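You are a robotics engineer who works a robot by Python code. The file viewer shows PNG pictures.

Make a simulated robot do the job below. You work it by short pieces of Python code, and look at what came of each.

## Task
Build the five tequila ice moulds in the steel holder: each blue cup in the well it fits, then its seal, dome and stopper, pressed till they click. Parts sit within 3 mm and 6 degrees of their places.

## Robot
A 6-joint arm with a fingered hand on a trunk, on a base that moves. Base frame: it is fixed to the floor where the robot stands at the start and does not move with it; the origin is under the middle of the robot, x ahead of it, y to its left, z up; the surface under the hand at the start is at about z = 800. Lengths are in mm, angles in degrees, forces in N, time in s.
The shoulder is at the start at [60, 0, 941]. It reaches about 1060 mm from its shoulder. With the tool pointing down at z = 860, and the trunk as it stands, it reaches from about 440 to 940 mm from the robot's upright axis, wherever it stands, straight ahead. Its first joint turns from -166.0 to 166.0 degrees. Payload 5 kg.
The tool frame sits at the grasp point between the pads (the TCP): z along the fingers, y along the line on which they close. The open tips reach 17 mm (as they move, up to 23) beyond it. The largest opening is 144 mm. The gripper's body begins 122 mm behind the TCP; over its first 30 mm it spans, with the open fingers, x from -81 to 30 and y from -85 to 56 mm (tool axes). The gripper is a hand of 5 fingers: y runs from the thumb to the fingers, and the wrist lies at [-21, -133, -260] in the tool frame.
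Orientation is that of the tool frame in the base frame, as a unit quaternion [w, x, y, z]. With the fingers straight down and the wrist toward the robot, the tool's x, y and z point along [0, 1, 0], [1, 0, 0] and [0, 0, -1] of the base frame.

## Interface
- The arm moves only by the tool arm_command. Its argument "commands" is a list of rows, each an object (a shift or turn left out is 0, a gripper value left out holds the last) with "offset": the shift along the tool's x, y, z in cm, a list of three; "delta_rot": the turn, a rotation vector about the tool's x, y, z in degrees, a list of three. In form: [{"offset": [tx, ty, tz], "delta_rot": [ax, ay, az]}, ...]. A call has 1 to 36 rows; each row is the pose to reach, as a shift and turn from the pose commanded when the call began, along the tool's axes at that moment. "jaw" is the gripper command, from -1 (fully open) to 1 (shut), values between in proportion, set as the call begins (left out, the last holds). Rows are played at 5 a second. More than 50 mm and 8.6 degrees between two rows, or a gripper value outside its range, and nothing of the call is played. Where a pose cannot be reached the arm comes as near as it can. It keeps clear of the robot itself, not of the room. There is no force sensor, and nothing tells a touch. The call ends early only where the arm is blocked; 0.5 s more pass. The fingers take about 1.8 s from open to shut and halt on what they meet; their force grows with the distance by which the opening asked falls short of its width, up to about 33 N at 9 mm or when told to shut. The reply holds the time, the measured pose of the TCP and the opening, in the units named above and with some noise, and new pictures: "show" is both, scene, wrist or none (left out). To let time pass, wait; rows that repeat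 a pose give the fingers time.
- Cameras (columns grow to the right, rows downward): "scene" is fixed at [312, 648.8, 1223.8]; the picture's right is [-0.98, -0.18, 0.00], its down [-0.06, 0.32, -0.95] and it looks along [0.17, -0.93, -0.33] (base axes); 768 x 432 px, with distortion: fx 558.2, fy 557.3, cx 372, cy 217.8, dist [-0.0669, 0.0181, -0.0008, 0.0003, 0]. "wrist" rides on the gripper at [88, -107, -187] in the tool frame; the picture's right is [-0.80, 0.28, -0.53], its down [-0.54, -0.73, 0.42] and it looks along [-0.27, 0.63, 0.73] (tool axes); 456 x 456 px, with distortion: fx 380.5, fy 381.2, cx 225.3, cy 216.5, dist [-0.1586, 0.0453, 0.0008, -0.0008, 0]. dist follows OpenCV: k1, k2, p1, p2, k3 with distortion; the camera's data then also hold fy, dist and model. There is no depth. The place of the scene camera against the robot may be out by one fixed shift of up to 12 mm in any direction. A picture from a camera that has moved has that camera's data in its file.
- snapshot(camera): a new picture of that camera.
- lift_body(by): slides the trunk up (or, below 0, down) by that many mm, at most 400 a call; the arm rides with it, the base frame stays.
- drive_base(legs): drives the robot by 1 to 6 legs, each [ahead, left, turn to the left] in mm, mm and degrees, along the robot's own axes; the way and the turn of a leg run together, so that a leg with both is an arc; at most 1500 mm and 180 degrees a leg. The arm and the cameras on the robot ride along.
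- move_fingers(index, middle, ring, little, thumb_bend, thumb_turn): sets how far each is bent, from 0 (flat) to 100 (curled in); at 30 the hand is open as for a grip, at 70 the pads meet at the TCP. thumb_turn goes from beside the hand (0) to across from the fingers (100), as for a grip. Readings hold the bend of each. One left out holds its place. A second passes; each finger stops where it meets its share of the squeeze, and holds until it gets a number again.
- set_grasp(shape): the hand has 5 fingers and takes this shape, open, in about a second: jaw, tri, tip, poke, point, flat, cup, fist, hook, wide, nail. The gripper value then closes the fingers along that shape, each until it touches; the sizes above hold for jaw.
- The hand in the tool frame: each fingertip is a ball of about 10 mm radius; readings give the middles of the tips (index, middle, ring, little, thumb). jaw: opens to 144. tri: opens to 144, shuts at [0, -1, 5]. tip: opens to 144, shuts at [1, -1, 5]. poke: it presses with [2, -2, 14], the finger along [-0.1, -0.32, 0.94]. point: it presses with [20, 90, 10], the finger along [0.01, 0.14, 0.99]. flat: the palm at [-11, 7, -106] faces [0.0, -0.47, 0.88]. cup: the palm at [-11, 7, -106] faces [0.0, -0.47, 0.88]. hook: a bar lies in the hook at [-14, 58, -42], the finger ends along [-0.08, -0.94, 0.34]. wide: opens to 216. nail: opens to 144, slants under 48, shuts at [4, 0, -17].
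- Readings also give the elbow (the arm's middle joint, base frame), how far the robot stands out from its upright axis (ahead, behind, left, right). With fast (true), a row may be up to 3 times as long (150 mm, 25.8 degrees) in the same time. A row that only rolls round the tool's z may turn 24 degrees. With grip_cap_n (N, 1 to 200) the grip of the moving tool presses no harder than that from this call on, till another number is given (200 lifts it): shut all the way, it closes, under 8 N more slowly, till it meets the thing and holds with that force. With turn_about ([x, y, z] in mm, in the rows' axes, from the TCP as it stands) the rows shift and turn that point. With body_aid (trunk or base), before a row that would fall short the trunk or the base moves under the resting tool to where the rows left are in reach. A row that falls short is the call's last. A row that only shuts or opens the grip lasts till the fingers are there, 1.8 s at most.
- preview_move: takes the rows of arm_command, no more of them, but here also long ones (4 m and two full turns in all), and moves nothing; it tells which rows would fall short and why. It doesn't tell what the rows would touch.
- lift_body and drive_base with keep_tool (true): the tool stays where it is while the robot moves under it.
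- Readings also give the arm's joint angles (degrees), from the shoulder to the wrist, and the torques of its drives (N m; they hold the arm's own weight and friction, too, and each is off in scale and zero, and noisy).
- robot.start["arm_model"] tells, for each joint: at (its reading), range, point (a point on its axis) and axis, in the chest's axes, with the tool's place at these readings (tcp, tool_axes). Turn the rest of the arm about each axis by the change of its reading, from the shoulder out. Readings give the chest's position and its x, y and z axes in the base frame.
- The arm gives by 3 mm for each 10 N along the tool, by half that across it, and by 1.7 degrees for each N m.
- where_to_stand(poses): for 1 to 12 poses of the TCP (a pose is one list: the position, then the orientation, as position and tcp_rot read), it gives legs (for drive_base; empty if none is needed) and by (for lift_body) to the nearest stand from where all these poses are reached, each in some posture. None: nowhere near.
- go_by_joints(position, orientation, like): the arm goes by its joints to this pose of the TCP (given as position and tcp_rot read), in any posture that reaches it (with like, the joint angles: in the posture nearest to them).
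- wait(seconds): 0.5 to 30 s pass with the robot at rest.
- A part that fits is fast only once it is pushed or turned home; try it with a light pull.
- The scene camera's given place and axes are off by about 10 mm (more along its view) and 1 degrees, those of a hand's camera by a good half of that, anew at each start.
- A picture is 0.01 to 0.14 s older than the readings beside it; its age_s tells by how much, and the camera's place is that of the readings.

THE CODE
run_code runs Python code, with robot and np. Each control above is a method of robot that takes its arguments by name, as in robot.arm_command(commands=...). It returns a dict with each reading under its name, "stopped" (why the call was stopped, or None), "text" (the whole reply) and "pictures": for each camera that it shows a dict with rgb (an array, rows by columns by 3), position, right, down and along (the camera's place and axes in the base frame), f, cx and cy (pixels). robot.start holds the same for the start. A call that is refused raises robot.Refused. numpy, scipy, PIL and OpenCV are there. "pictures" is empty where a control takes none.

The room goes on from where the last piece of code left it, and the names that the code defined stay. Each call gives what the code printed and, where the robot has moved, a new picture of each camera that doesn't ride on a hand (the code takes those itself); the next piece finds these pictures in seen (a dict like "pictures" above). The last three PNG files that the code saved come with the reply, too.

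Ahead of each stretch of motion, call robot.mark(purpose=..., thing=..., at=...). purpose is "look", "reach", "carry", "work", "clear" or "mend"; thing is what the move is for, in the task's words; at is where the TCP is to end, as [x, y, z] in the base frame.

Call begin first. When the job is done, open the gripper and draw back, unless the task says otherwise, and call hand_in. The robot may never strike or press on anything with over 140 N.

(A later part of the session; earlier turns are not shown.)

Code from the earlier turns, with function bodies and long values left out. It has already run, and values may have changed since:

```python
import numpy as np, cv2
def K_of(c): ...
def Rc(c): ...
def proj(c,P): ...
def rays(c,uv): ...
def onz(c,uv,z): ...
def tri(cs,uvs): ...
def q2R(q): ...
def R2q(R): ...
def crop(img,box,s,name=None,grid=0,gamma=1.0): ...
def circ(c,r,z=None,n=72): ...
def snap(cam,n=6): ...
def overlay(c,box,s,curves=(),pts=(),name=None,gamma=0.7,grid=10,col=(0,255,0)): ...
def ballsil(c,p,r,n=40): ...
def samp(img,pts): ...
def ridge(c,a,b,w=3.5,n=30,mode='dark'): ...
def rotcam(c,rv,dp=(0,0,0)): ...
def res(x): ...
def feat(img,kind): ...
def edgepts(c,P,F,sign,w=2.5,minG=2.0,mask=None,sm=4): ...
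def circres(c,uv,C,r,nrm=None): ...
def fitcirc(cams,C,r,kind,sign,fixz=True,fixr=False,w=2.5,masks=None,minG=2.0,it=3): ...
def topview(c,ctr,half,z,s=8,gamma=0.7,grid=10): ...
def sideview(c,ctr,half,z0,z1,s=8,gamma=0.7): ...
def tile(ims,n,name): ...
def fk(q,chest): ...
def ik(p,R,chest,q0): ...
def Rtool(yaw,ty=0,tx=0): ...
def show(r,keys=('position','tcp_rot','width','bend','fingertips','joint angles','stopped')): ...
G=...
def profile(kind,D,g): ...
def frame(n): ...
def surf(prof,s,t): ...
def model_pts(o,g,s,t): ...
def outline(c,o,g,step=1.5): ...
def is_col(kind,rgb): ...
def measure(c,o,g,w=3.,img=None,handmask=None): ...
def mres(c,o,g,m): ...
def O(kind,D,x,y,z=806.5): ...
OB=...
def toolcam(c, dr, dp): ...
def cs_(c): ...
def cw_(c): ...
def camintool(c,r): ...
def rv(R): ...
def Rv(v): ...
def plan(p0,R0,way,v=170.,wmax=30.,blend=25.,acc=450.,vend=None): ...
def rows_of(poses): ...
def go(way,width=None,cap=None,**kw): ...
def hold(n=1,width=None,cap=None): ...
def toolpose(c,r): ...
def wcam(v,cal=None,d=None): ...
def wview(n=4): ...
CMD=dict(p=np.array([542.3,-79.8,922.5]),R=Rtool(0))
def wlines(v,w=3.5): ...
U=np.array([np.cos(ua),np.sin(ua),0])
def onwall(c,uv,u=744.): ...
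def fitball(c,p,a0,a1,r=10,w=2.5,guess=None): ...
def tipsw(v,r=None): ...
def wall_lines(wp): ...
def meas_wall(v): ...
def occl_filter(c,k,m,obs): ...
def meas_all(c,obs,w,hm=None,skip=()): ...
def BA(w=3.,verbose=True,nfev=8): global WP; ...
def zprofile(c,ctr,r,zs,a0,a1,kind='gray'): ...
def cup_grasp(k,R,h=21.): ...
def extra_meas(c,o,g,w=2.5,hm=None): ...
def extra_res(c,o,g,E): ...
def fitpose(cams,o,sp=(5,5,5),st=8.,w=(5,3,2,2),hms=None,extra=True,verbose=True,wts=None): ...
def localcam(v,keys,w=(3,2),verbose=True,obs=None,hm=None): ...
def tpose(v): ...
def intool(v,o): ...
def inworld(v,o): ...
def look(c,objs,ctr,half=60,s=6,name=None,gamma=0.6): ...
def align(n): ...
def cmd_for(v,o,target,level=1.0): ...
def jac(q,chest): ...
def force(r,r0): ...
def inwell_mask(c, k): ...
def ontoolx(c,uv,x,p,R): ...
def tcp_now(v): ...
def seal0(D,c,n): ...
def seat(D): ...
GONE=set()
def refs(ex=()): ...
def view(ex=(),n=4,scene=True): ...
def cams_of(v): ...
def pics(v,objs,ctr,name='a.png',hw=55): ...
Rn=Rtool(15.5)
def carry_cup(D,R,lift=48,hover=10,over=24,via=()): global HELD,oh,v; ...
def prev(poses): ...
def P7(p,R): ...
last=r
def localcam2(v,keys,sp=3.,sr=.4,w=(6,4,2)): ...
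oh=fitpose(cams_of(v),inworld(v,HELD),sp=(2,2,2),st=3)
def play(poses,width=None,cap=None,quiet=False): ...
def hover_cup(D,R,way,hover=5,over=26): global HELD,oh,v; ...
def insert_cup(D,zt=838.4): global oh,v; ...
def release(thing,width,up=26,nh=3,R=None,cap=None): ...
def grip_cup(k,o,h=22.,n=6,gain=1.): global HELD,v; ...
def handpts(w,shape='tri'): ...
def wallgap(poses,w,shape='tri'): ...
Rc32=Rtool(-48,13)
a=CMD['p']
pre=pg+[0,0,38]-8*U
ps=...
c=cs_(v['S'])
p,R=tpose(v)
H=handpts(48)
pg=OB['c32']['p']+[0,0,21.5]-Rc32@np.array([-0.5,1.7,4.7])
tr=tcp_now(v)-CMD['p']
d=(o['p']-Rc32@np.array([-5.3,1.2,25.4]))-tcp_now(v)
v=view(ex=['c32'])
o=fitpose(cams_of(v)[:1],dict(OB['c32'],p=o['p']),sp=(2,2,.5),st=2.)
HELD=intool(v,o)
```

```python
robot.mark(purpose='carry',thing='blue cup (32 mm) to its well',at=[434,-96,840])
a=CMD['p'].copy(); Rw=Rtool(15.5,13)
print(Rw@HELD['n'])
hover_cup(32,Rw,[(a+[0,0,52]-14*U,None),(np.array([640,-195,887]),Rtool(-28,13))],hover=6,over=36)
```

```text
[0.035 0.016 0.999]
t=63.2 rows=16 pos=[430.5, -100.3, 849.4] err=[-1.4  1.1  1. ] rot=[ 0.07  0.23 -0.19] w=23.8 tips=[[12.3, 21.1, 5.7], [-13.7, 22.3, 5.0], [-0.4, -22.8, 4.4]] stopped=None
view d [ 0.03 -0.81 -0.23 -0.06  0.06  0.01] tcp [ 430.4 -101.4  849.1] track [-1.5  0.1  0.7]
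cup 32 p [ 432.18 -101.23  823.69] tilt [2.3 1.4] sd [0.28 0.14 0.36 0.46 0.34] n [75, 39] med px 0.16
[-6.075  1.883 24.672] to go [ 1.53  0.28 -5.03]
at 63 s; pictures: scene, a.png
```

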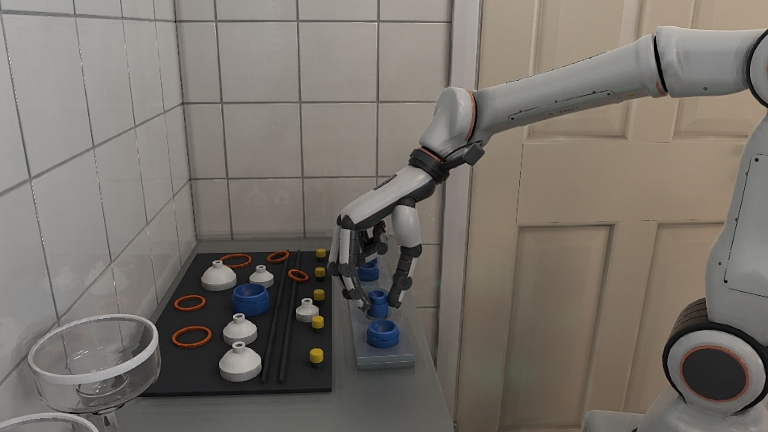

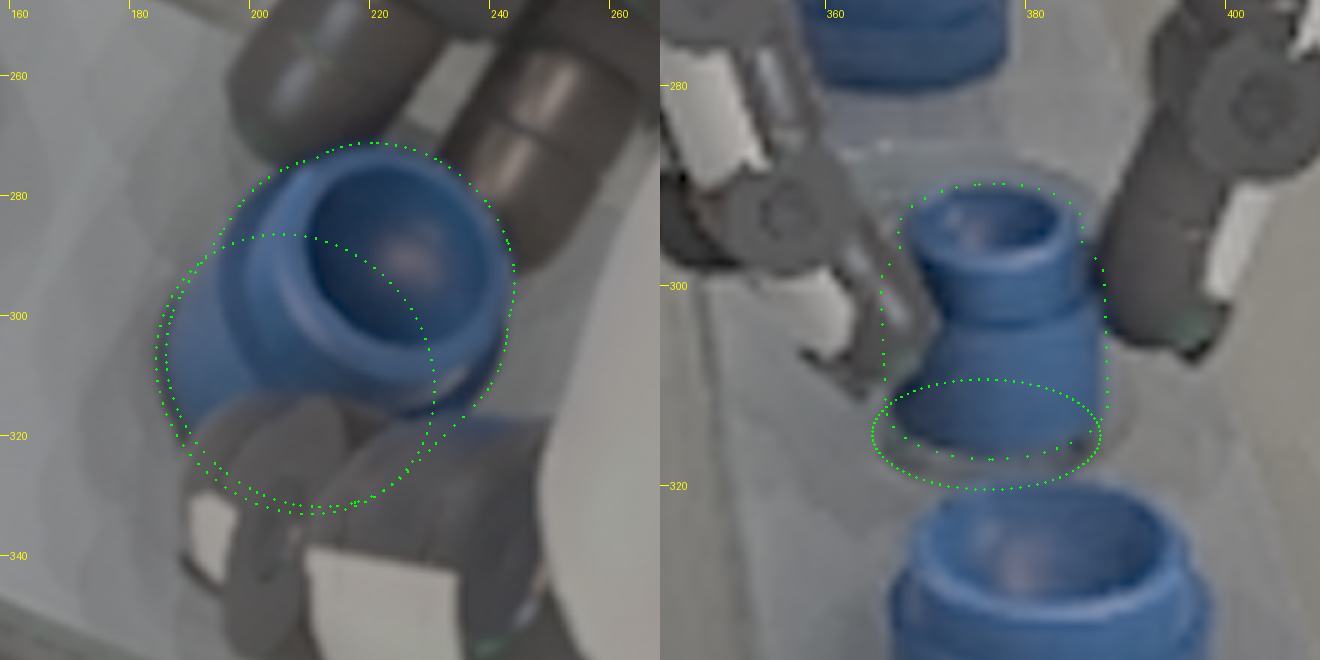

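```python
w=OB['w32']; r0=last
p,R=cmd_for(v,oh,w['p'],0.8); print(p-CMD['p'])
dz=839.8-(tcp_now(v)[2]+p[2]-CMD['p'][2]); print(dz)
play([(p+[0,0,z],R) for z in (3,1,dz/2,dz)]); print('force',force(last,r0))
v=view(); cams=cams_of(v)
oh=fitpose(cams,inworld(v,HELD),sp=(1.5,1.5,2),st=1.5,hms=[inwell_mask(c,'w32') for n,c in cams]); print(intool(v,oh)['p'],'to go',(w['p']-oh['p']).round(2)); pics(v,[oh],oh['p']+[0,0,10])
```

```text
[ 0.729 -0.204 -5.107]
-4.197264706464921
t=64.7 rows=4 pos=[431.1, -100.0, 838.9] err=[-1.5  1.7 -0.2] rot=[-0.24  0.15 -0.07] w=23.9 tips=[[11.9, 21.6, 6.2], [-13.7, 22.3, 5.0], [-0.4, -22.8, 4.4]] stopped=None
force [-0.667  0.457  2.276]
view d [ 0.45 -1.57  0.66 -0.04  0.02 -0.08] tcp [ 431.4 -101.9  839.7] track [-1.2 -0.2  0.6]
cup 32 p [ 433.42 -101.64  814.36] tilt [1.3 0.7] sd [0.45 0.26 0.45 0.6  0.56] n [52, 25] med px 0.18
[-6.176  1.241 24.659] to go [0.29 0.68 4.3 ]
at 65 s; pictures: scene, a.png
```

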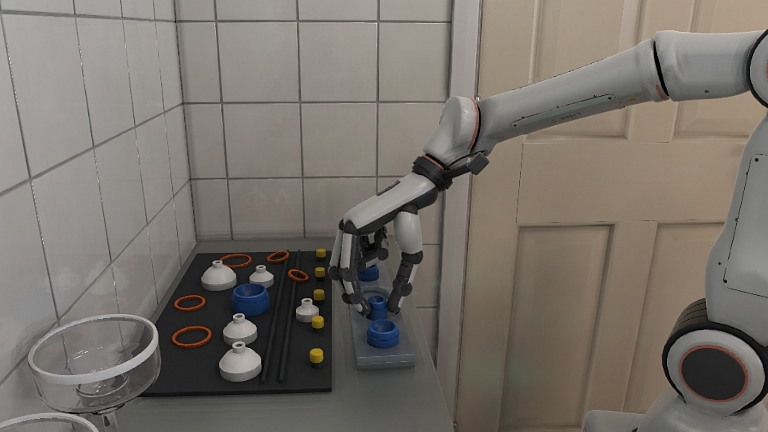

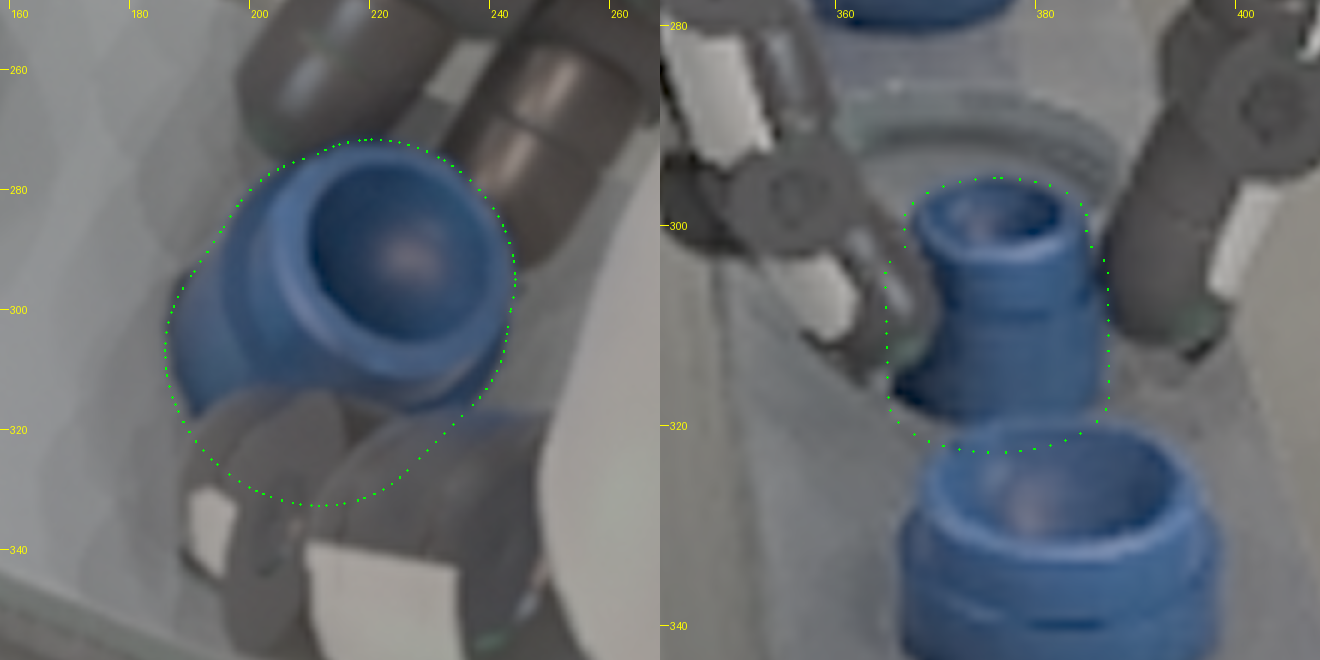

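```python
release('blue cup (32 mm)',76,up=28); seat(32)
pg=cup_grasp('c56',Rn,21.5); print(pg)
robot.mark(purpose='reach',thing='blue cup (56 mm)',at=pg.round().tolist())
a=CMD['p']
go([(np.r_[a[:2]+0.15*(pg-a)[:2],877],Rtool(15.5,10)),(np.r_[pg[:2],876],Rn),(pg+[0,0,-1],Rn)],blend=24,wmax=38)
v=view(ex=['c56']); o=fitpose(cams_of(v),OB['c56'],sp=(2,2,.3),st=.3); print(intool(v,o)['p'])
c=cs_(v['S']); os_=[fitpose([('S',c)],OB['c%d'%D],sp=(.5,.5,3),st=.5,hms=[inwell_mask(c,'w%d'%D)]) for D in (44,32,38,50)]
tile([look(wcam(v),[o],o['p']+[0,0,15],55,6),look(c,os_,OB['w56']['p'],60,5.5)],2,'a.png')
```

```text
t=67.5 rows=6 pos=[431.4, -99.8, 868.2] err=[-1.2  1.9  1.1] rot=[-0.    0.11 -0.17] w=75.8 tips=[[12.2, 48.4, 6.0], [-11.7, 48.0, 4.9], [-0.4, -48.6, 4.8]] stopped=None
[ 633.151 -107.802  833.627]
t=70.3 rows=9 pos=[632.9, -106.3, 834.0] err=[-0.3  1.5  1.4] rot=[ 0.07  0.09 -0.06] w=75.8 tips=[[12.2, 48.4, 6.0], [-11.7, 48.0, 4.9], [-0.4, -48.6, 4.8]] stopped=None
view d [ 0.12  0.34 -0.43 -0.01 -0.08 -0.04] tcp [ 633.3 -105.9  833.5] track [0.2 1.9 0.8]
cup 56 p [ 634.67 -107.92  807.29] tilt [ 0.1 -0. ] sd [0.12 0.08 0.18 0.19 0.19] n [162, 71] med px 0.16
[-2.352  0.77  26.156]
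cup 44 p [413.71 -34.92 809.41] tilt [-0.1 -0. ] sd [0.33 0.49 0.72 0.48 0.5 ] n [24] med px 0.09
cup 32 p [ 433.36 -101.04  810.35] tilt [-0.1 -0. ] sd [0.35 0.49 0.65 0.49 0.5 ] n [28] med px 0.13
cup 38 p [ 472.6  -233.59  809.89] tilt [-0. -0.] sd [0.4  0.5  1.65 0.49 0.5 ] n [12] med px 0.09
cup 50 p [ 492.45 -299.27  809.8 ] tilt [-0.  0.] sd [0.4  0.5  0.62 0.49 0.5 ] n [28] med px 0.14
at 70 s; pictures: scene, a.png
```

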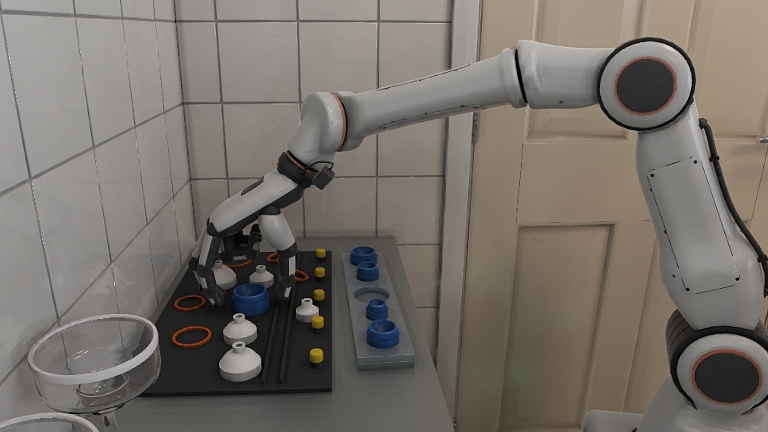

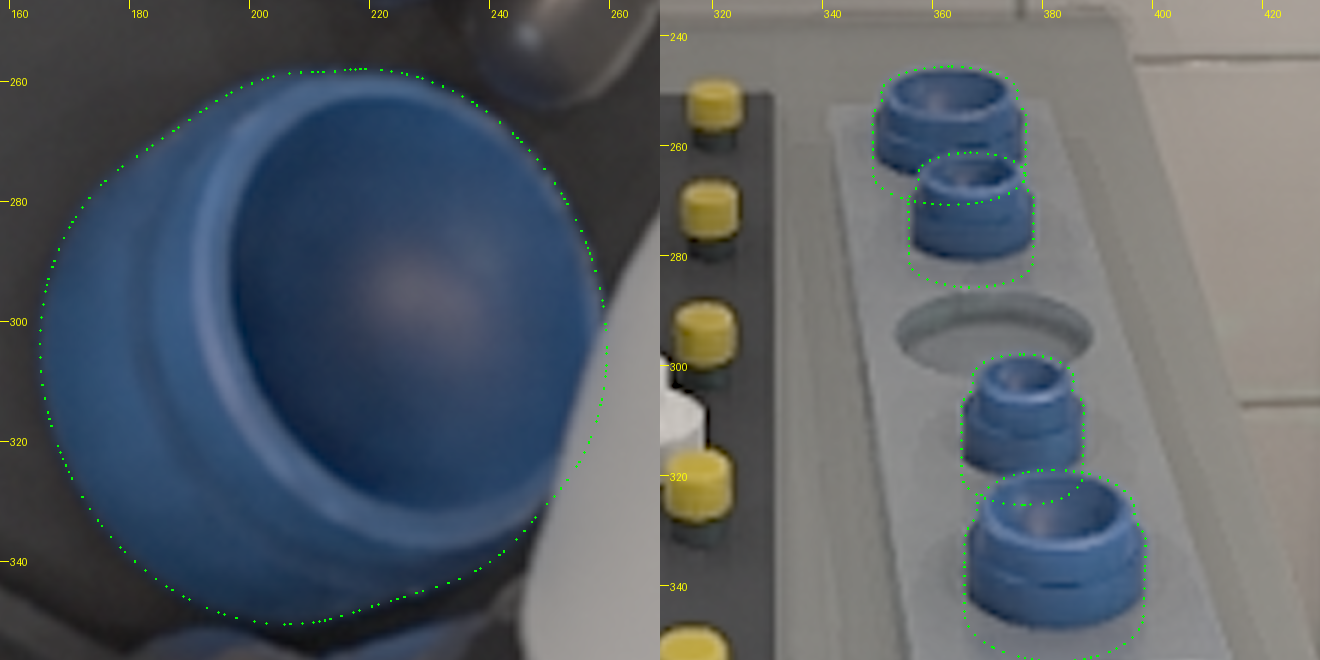

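```python
grip_cup('c56',o,h=21.7,gain=0.7)
assert last['width']>44
robot.mark(purpose='carry',thing='blue cup (56 mm) to its well',at=[452,-167,838])
a=CMD['p'].copy()
hover_cup(56,Rn,[(a+[0,0,46],None)],hover=5,over=30)
```

```text
corr [-0.3 -2.   0.4]
t=72.0 rows=6 pos=[632.5, -107.2, 833.9] err=[-0.5  2.   1. ] rot=[ 0.07  0.09 -0.06] w=50.5 tips=[[11.3, 33.7, 5.3], [-12.1, 33.8, 5.0], [0.7, -36.2, 3.9]] stopped=None
view d [ 0.15  0.17  0.1  -0.01 -0.08 -0.02] tcp [ 632.5 -107.3  834. ] track [-0.4  1.9  1.1]
cup 56 p [ 633.94 -108.1   806.82] tilt [ 0.1 -0.2] sd [0.21 0.1  0.26 0.28 0.27] n [138] med px 0.17
[-1.191  1.144 27.198] [-0.002  0.001 -1.   ]
t=74.4 rows=10 pos=[448.7, -164.4, 852.0] err=[-3.1  1.8  2.3] rot=[ 0.07  0.09 -0.13] w=48.6 tips=[[11.9, 33.3, 5.3], [-13.5, 34.3, 4.8], [-0.2, -35.8, 4.2]] stopped=None
view d [ 0.42 -1.08  0.57 -0.04 -0.07 -0.07] tcp [ 449.4 -165.8  852.4] track [-2.4  0.4  2.8]
cup 56 p [ 451.63 -167.05  824.38] tilt [-0.1 -0.5] sd [0.21 0.1  0.27 0.29 0.28] n [135, 43] med px 0.2
[-1.773  1.8   28.052] to go [ 1.63 -0.03 -5.73]
at 74 s; pictures: scene, a.png
```

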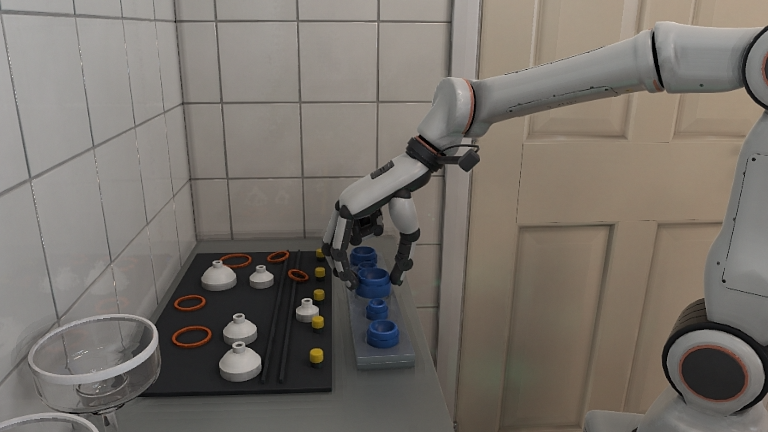

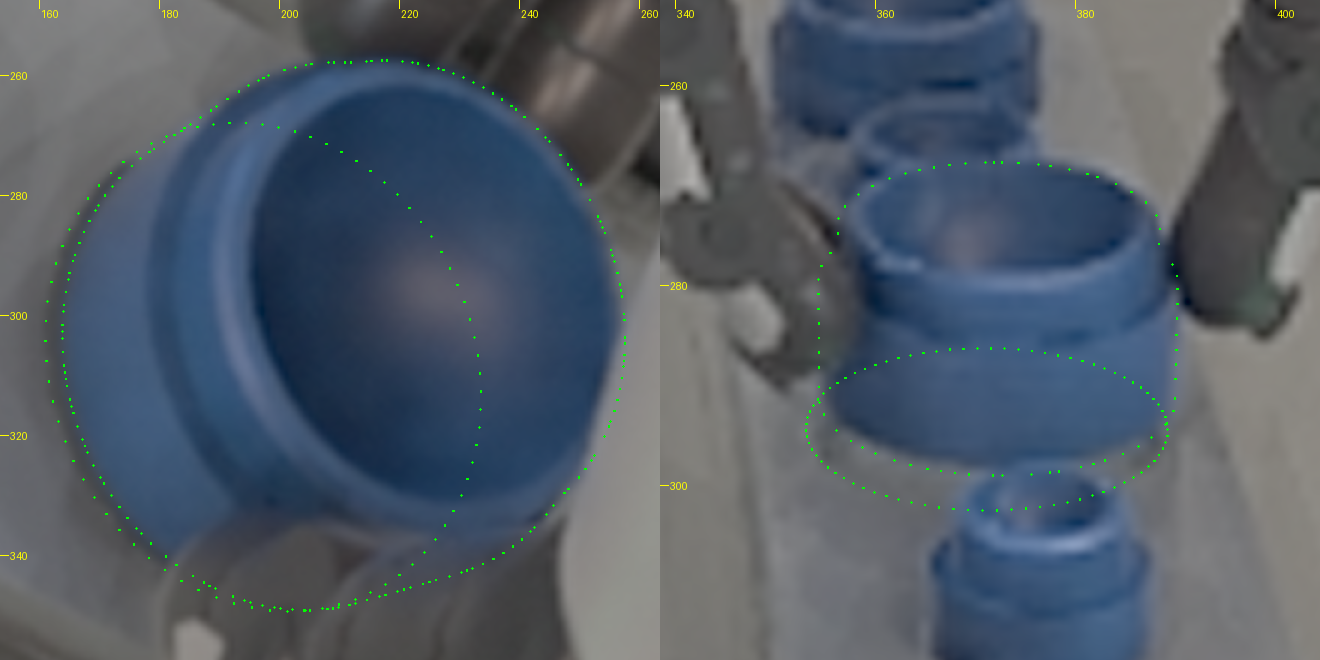

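```python
insert_cup(56,838.8)
```

```text
t=75.5 rows=4 pos=[451.3, -166.4, 836.7] err=[-2.2 -0.1  0.7] rot=[ 0.14  0.18 -0.06] w=48.6 tips=[[11.9, 33.3, 5.3], [-13.5, 34.3, 4.8], [1.5, -36.4, 3.7]] stopped=None
force [ 4.648  2.443 -2.283]
view d [ 0.39 -0.72  1.19 -0.03 -0.01 -0.12] tcp [ 451.6 -167.3  838. ] track [-1.9 -1.   2. ]
cup 56 p [ 453.31 -167.66  810.17] tilt [ 0.2 -1.6] sd [0.39 0.22 0.42 0.34 0.38] n [83, 17] med px 0.18
[-0.895  1.68  27.798] to go [-0.06  0.59  8.49]
at 76 s; pictures: scene, a.png
```

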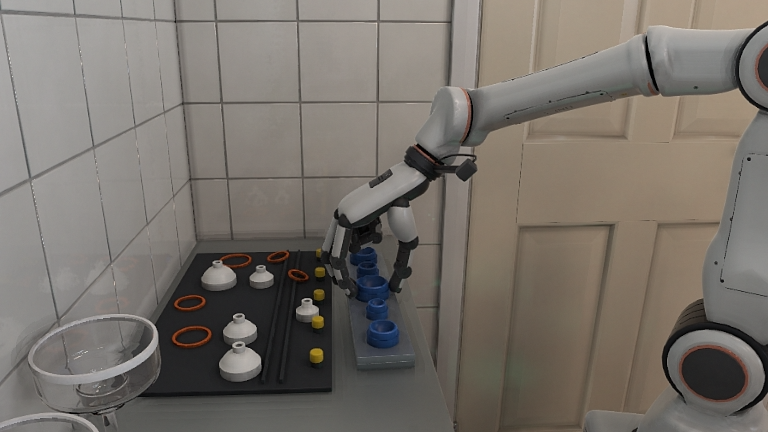

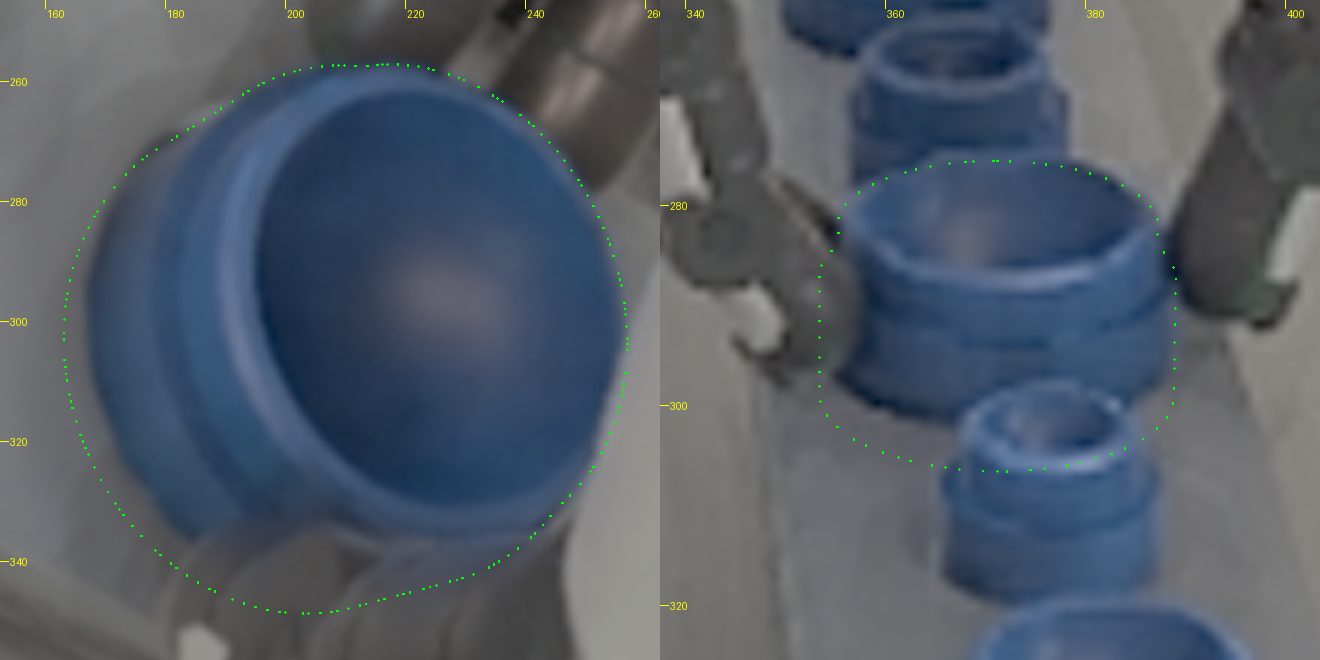

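```python
release('blue cup (56 mm)',72,up=36); seat(56)
Rs=Rtool(-35); s=OB['s50']['p']
robot.mark(purpose='reach',thing='seal (50 mm)',at=[682,-5,825])
last=robot.set_grasp(shape='nail'); show(last)
a=CMD['p']
ps=plan(a,CMD['R'],[(np.r_[a[:2]+0.5*(s-a)[:2],886],Rtool(-10)),(np.r_[s[:2],874],Rs),(np.r_[s[:2],846],Rs)],blend=24,wmax=38,v=140)
print(len(ps),wallgap(ps,64,'tip'))
play(ps,width=60)
v=view(ex=['s50']); o=fitpose(cams_of(v),OB['s50'],sp=(2,2,.3),st=.3); print(intool(v,o)['p'])
pics(v,[o],o['p']+[0,0,25],hw=80)
```

```text
t=78.7 rows=6 pos=[453.4, -167.6, 873.4] err=[-0.1 -1.3  1.4] rot=[ 0.14  0.18 -0.13] w=72.6 tips=[[13.6, 45.7, 6.4], [-12.3, 46.6, 6.3], [-0.2, -46.2, 4.4]] stopped=None
position: [453.8, -167.5, 872.9] | tcp_rot: [-0.002, 0.606, 0.795, -0.001] | width: 134.4 | bend: [32.0, 90.0, 95.0, 96.0, 33.0, 98.0] | fingertips: [[1.8, 76.6, 4.8], [-13.8, -5.2, -59.6], [-34.9, -9.9, -79.8], [-52.6, -11.6, -87.3], [0.0, -82.1, 2.5]] | joint angles: [27.6, -8.2, 0.0, 112.6, 15.3, 60.2, -73.7] | stopped: None
13 (np.float64(25.7), (np.int64(12), np.int64(2)))
t=83.5 rows=13 pos=[680.6, -4.4, 847.4] err=[-1.9  0.3  1.4] rot=[ 0.1   0.05 -0.23] w=60.0 tips=[[0.2, 40.4, -5.0], [-13.3, -7.0, -67.2], [0.3, -40.5, -6.7]] stopped=None
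view d [ 0.74  0.21 -0.59  0.05 -0.05 -0.09] tcp [681.6  -4.3 846.6] track [-0.9  0.3  0.6]
seal 50 p [682.55  -5.24 807.34] tilt [-0.1  0.1] sd [0.08 0.13 0.19 0.23 0.2 ] n [139, 152] med px 0.09
[-0.311  1.364 39.304]
at 84 s; pictures: scene, a.png
```

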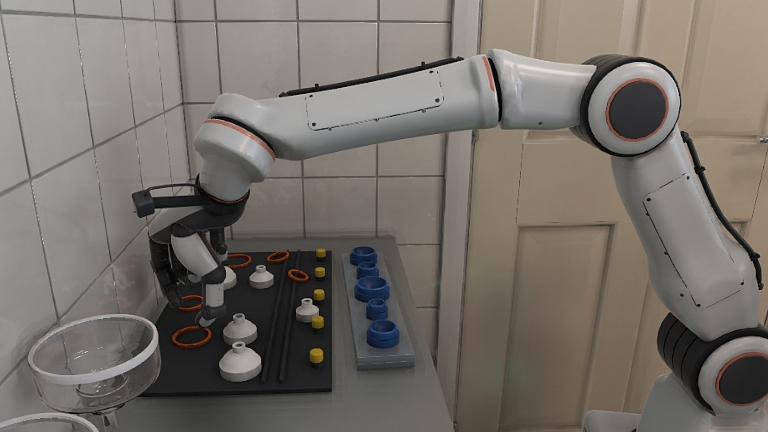

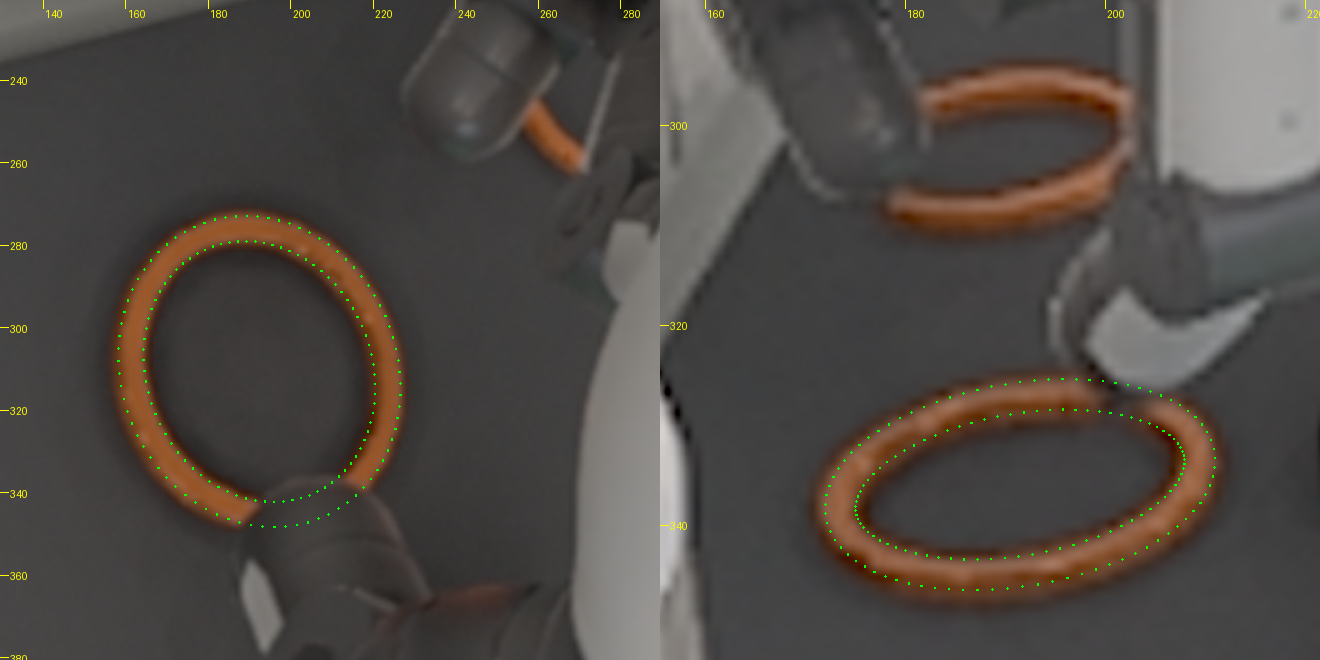

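```python
show(last)
S=snap('scene',10); c=cs_(S); p,R=tpose(v); tp=np.array(last['fingertips'])@R.T+p
overlay(c,(135,225,250,350),8,[ballsil(c,tp[i],10) for i in (0,4)],proj(c,tp[[0,4]]),'a.png',gamma=0.5)
c=wcam(v); overlay(c,(160,180,320,410),4.5,[ballsil(c,tp[i],10) for i in (0,4)],proj(c,tp[[0,4]]),'b.png',gamma=0.5);
```

```text
position: [680.6, -4.4, 847.4] | tcp_rot: [-0.001, 0.888, 0.46, 0.0] | width: 60.0 | bend: [57.0, 93.0, 95.0, 96.0, 48.0, 100.0] | fingertips: [[0.2, 40.4, -5.0], [-13.3, -7.0, -67.2], [-34.9, -9.9, -79.8], [-52.6, -11.6, -87.3], [0.3, -40.5, -6.7]] | joint angles: [-9.1, 23.4, 0.0, 77.8, -48.1, 64.1, 39.7] | stopped: None
at 84 s; pictures: a.png, b.png
```

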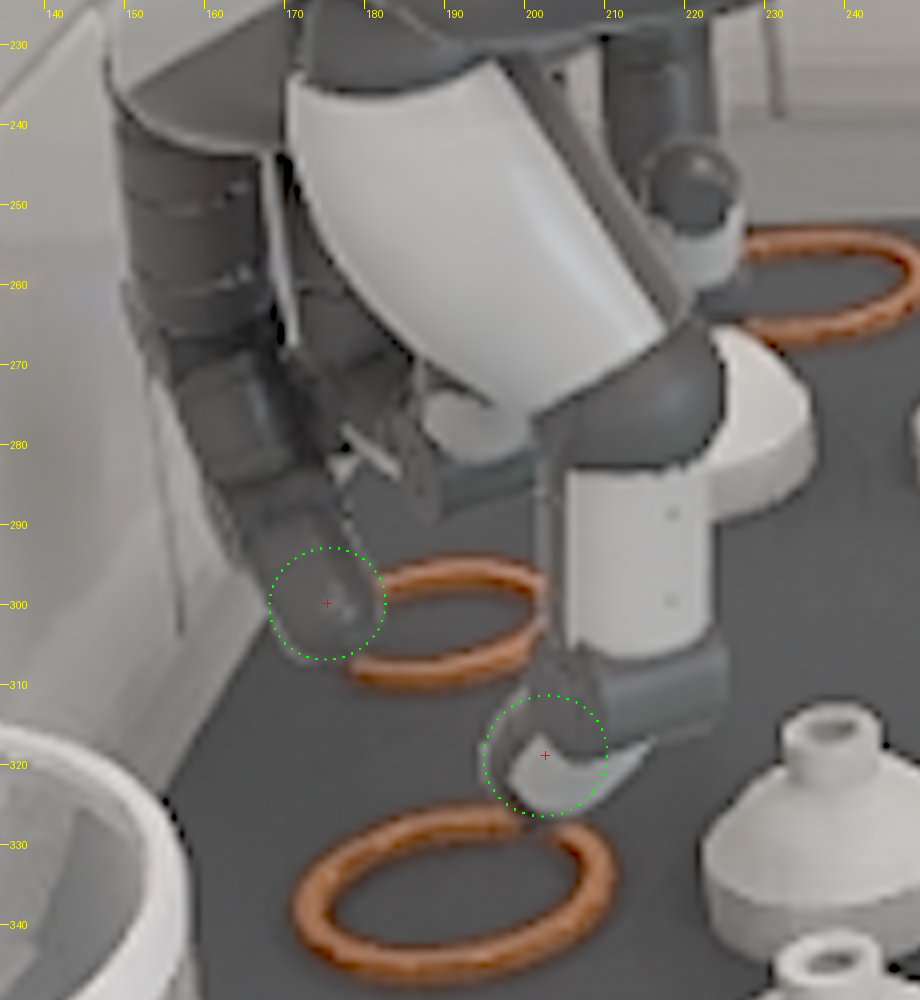

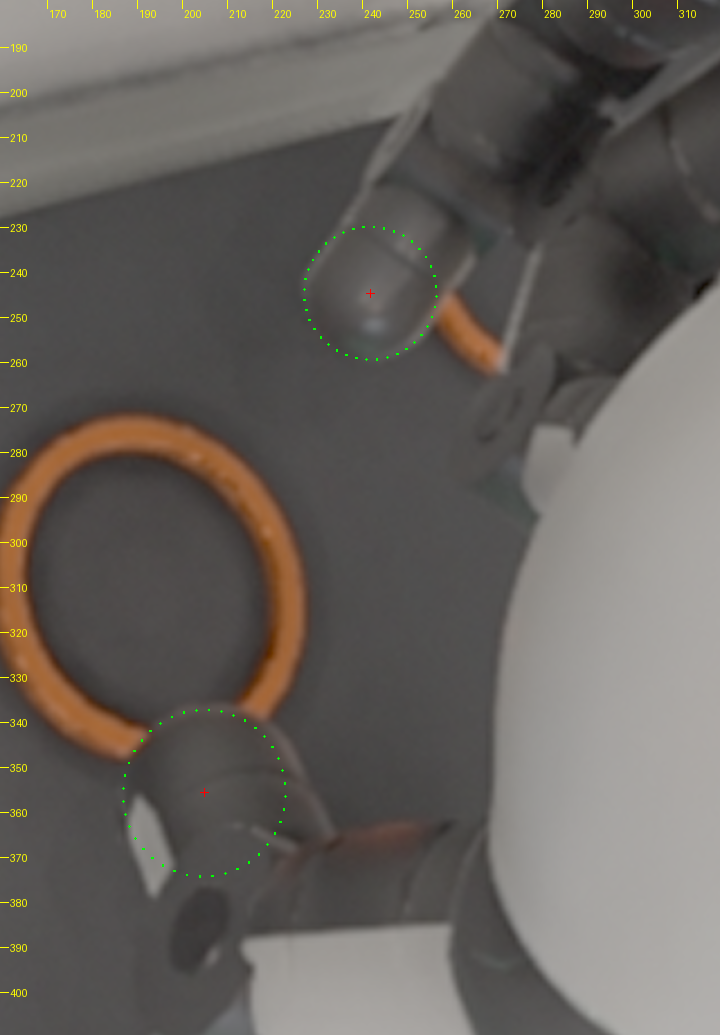

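```python
OB['s50']['p'][:2]=o['p'][:2]
tr=tcp_now(v)-CMD['p']; tg=np.r_[OB['s50']['p'][:2],819.5]-tr
go([(tg,Rs)],width=53,cap=5,v=45)
v=view(ex=['s50']); o=fitpose(cams_of(v),OB['s50'],sp=(2,2,.3),st=.3); print(intool(v,o)['p']); show(last)
pics(v,[],o['p']+[0,0,10],hw=70)
```

```text
t=84.8 rows=4 pos=[681.4, -6.7, 819.9] err=[-2.1 -1.1  1. ] rot=[ 0.1   0.05 -0.23] w=54.3 tips=[[1.7, 34.2, -9.7], [-12.6, -4.6, -69.9], [-0.4, -35.4, -12.0]] stopped=None
view d [ 0.3   0.39 -0.43  0.01 -0.02 -0.02] tcp [681.7  -6.7 819. ] track [-1.7 -1.2  0.1]
seal 50 p [682.34  -4.94 807.38] tilt [ 0. -0.] sd [0.09 0.15 0.21 0.24 0.2 ] n [131, 105] med px 0.12
[ 1.815 -0.517 11.597]
position: [681.4, -6.7, 819.9] | tcp_rot: [-0.001, 0.888, 0.46, 0.0] | width: 54.3 | bend: [64.0, 94.0, 96.0, 97.0, 48.0, 100.0] | fingertips: [[1.7, 34.2, -9.7], [-12.6, -4.6, -69.9], [-35.8, -9.7, -81.6], [-52.1, -11.3, -90.1], [-0.4, -35.4, -12.0]] | joint angles: [-8.9, 24.1, 0.0, 80.8, -48.3, 60.2, 43.0] | stopped: None
at 85 s; pictures: scene, a.png
```

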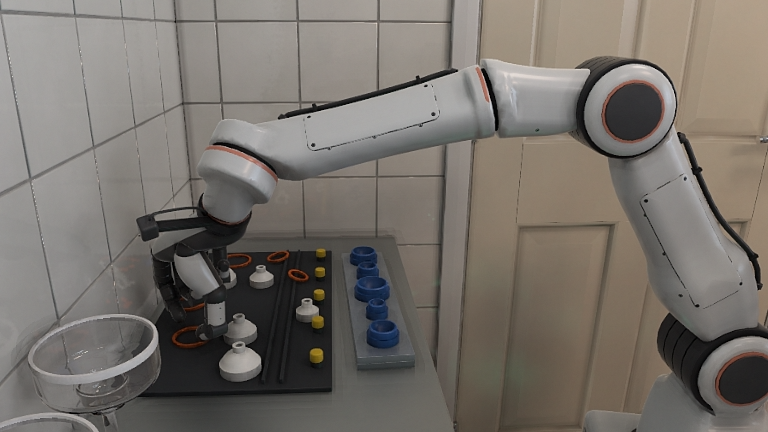

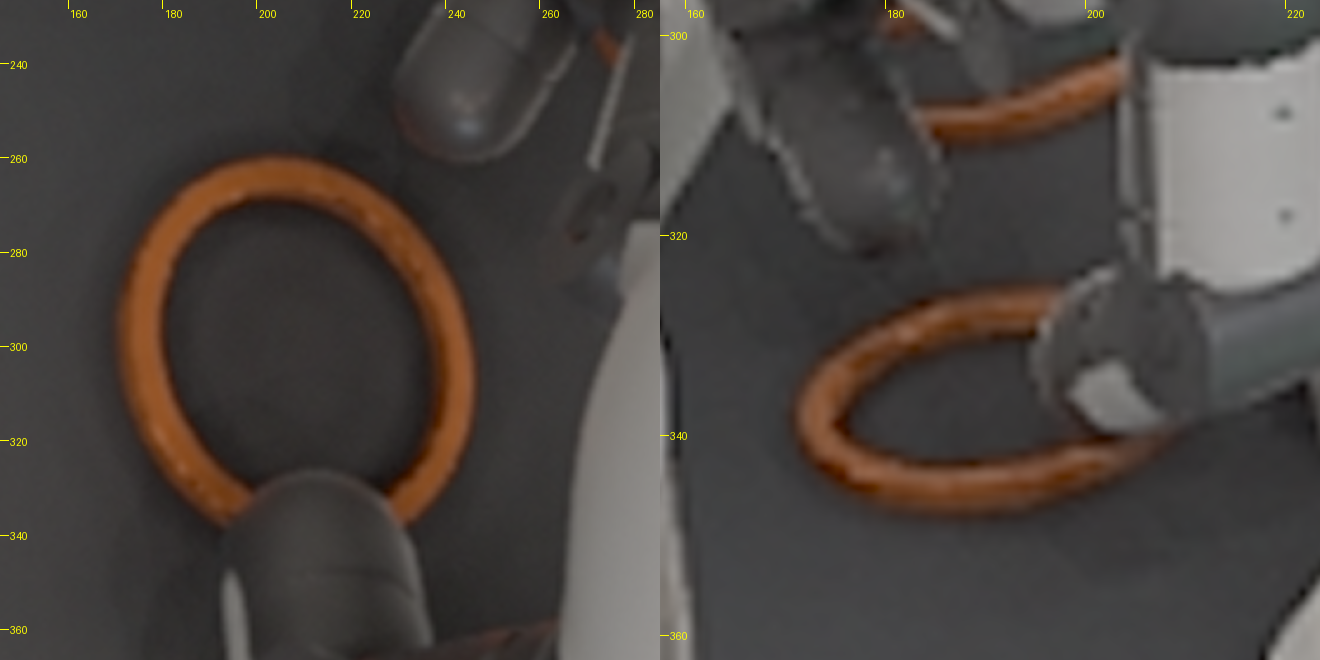

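```python
r0=last; Rs2=Rtool(-35,0,-1.2)
p=CMD['p']+Rs@np.array([1.1,0.,0])
play([(p+[0,0,z],Rs2) for z in (-3,-7,-10.5,-12.3)]); print(force(last,r0))
v=view(ex=['s50']); o=fitpose(cams_of(v),OB['s50'],sp=(2,2,.3),st=.3); print(intool(v,o)['p'])
pics(v,[],o['p']+[0,0,10],hw=70)
```

```text
t=85.9 rows=4 pos=[682.9, -5.5, 807.9] err=[-1.2 -0.8  1.3] rot=[ 0.09 -0.11 -0.33] w=52.6 tips=[[1.3, 37.0, -11.3], [-12.9, -5.3, -66.7], [0.2, -39.1, -13.7]] stopped=None
[-2.033  0.878  3.299]
view d [-0.1   0.52 -0.41  0.   -0.02 -0.02] tcp [682.7  -5.3 807.3] track [-1.4 -0.7  0.7]
seal 50 p [682.13  -5.14 807.31] tilt [ 0.  -0.2] sd [0.08 0.17 0.21 0.24 0.19] n [140, 106] med px 0.14
[-0.153 -0.548 -0.037]
at 86 s; pictures: scene, a.png
```

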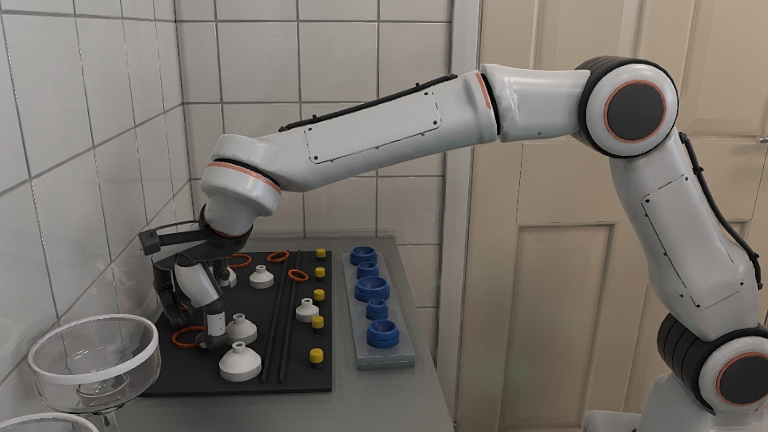

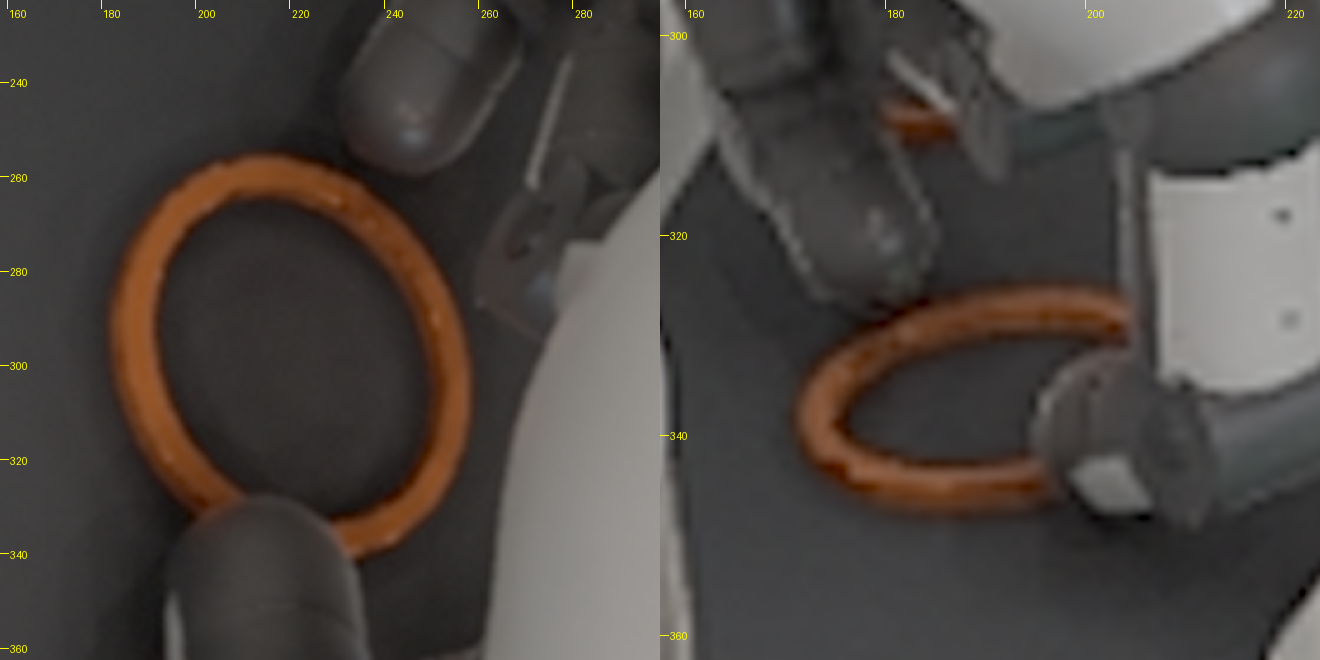

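```python
p=CMD['p'].copy()
play([(p+[0,0,z],Rs2) for z in (-2,-4,-5,-5)],width=47); print(force(last,r0))
v=view(ex=['s50']); o=fitpose(cams_of(v),OB['s50'],sp=(2,2,.3),st=.3); print(intool(v,o)['p'])
pics(v,[],o['p']+[0,0,10],hw=70)
```

```text
t=87.2 rows=4 pos=[683.5, -5.3, 804.7] err=[-0.6 -0.6  3.1] rot=[ 0.09 -0.11 -0.33] w=50.1 tips=[[2.0, 32.0, -14.0], [-13.2, -5.0, -79.3], [0.8, -34.2, -16.1]] stopped=None
[-1.102 -0.082  5.831]
view d [ 0.25  0.35 -0.42  0.01 -0.01 -0.01] tcp [683.6  -5.3 804.2] track [-0.5 -0.6  2.6]
seal 50 p [683.78  -5.81 807.44] tilt [ 0.1 -0.2] sd [0.09 0.17 0.21 0.25 0.19] n [131, 102] med px 0.14
[-0.298  0.508 -3.225]
at 87 s; pictures: scene, a.png
```

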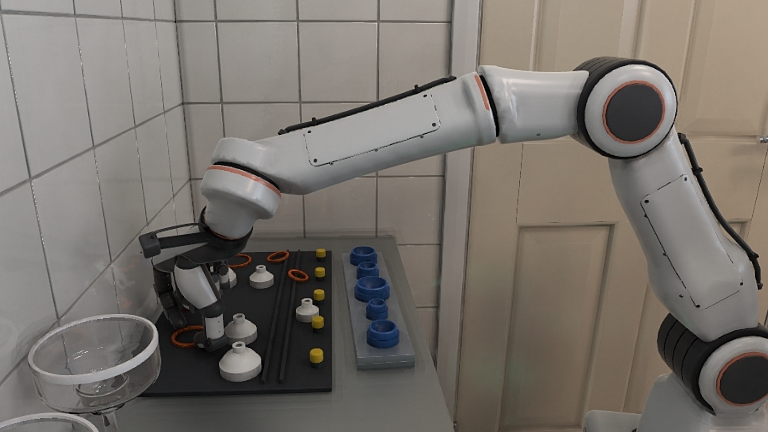

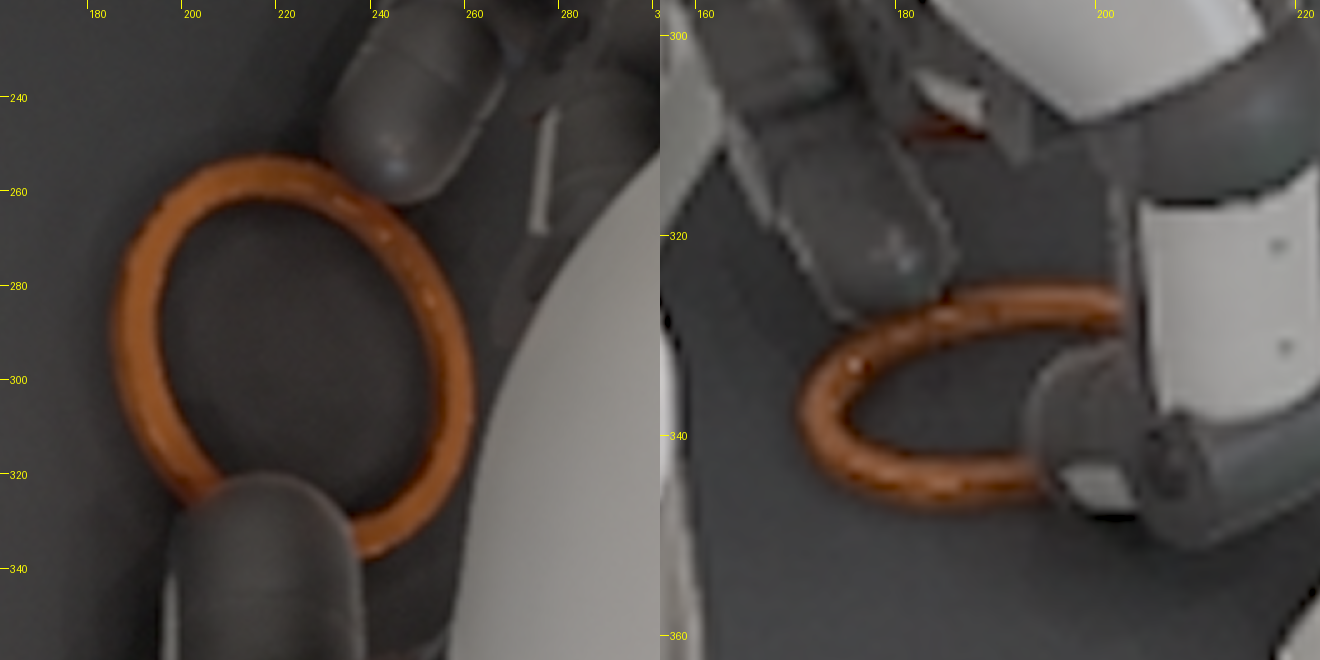

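```python
hold(1,width=0,cap=5); print(force(last,r0))
va=view(ex=['s50'],scene=False); oa=fitpose(cams_of(va),o,sp=(2,2,1),st=2); print(intool(va,oa)['p'])
robot.mark(purpose='carry',thing='seal (50 mm) to its cup',at=[492,-299,828])
p=CMD['p'].copy()
play([(p+[0,0,z],Rs2) for z in (4,10,18)])
v=view(ex=['s50'])
Hs=intool(va,oa); o1=fitpose(cams_of(v),inworld(v,Hs),sp=(3,3,3),st=6); print(intool(v,o1)['p'])
pics(v,[o1],o['p']+[0,0,10],hw=70)
```

```text
t=87.5 rows=1 pos=[683.5, -5.3, 804.3] err=[-0.6 -0.6  2.7] rot=[-0.06 -0.06 -0.33] w=49.8 tips=[[2.0, 33.2, -14.9], [-12.6, -4.0, -80.9], [0.8, -34.2, -16.1]] stopped=None
[-0.67  -0.296  4.521]
view d [ 0.33  0.43 -0.51  0.01 -0.02 -0.01] tcp [683.6  -5.3 803.7] track [-0.5 -0.6  2.2]
seal 50 p [683.85  -5.36 808.17] tilt [ 0.6 -0.7] sd [0.14 0.34 0.45 0.41 0.32] n [133] med px 0.19
[ 0.077  0.302 -4.42 ]
t=88.5 rows=3 pos=[683.1, -4.7, 819.7] err=[-1.  -0.   0.1] rot=[ 0.09 -0.11 -0.33] w=49.8 tips=[[2.0, 33.2, -14.9], [-12.6, -4.0, -80.9], [2.2, -33.6, -15.7]] stopped=None
view d [ 0.85  0.01  0.13 -0.07  0.02  0.  ] tcp [684.   -4.9 820.3] track [-0.2 -0.2  0.7]
seal 50 p [684.47  -4.6  824.34] tilt [3.2 2.9] sd [0.1  0.23 0.29 0.41 0.29] n [138, 102] med px 0.17
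[ 0.51   0.36  -4.051]
at 89 s; pictures: scene, a.png
```

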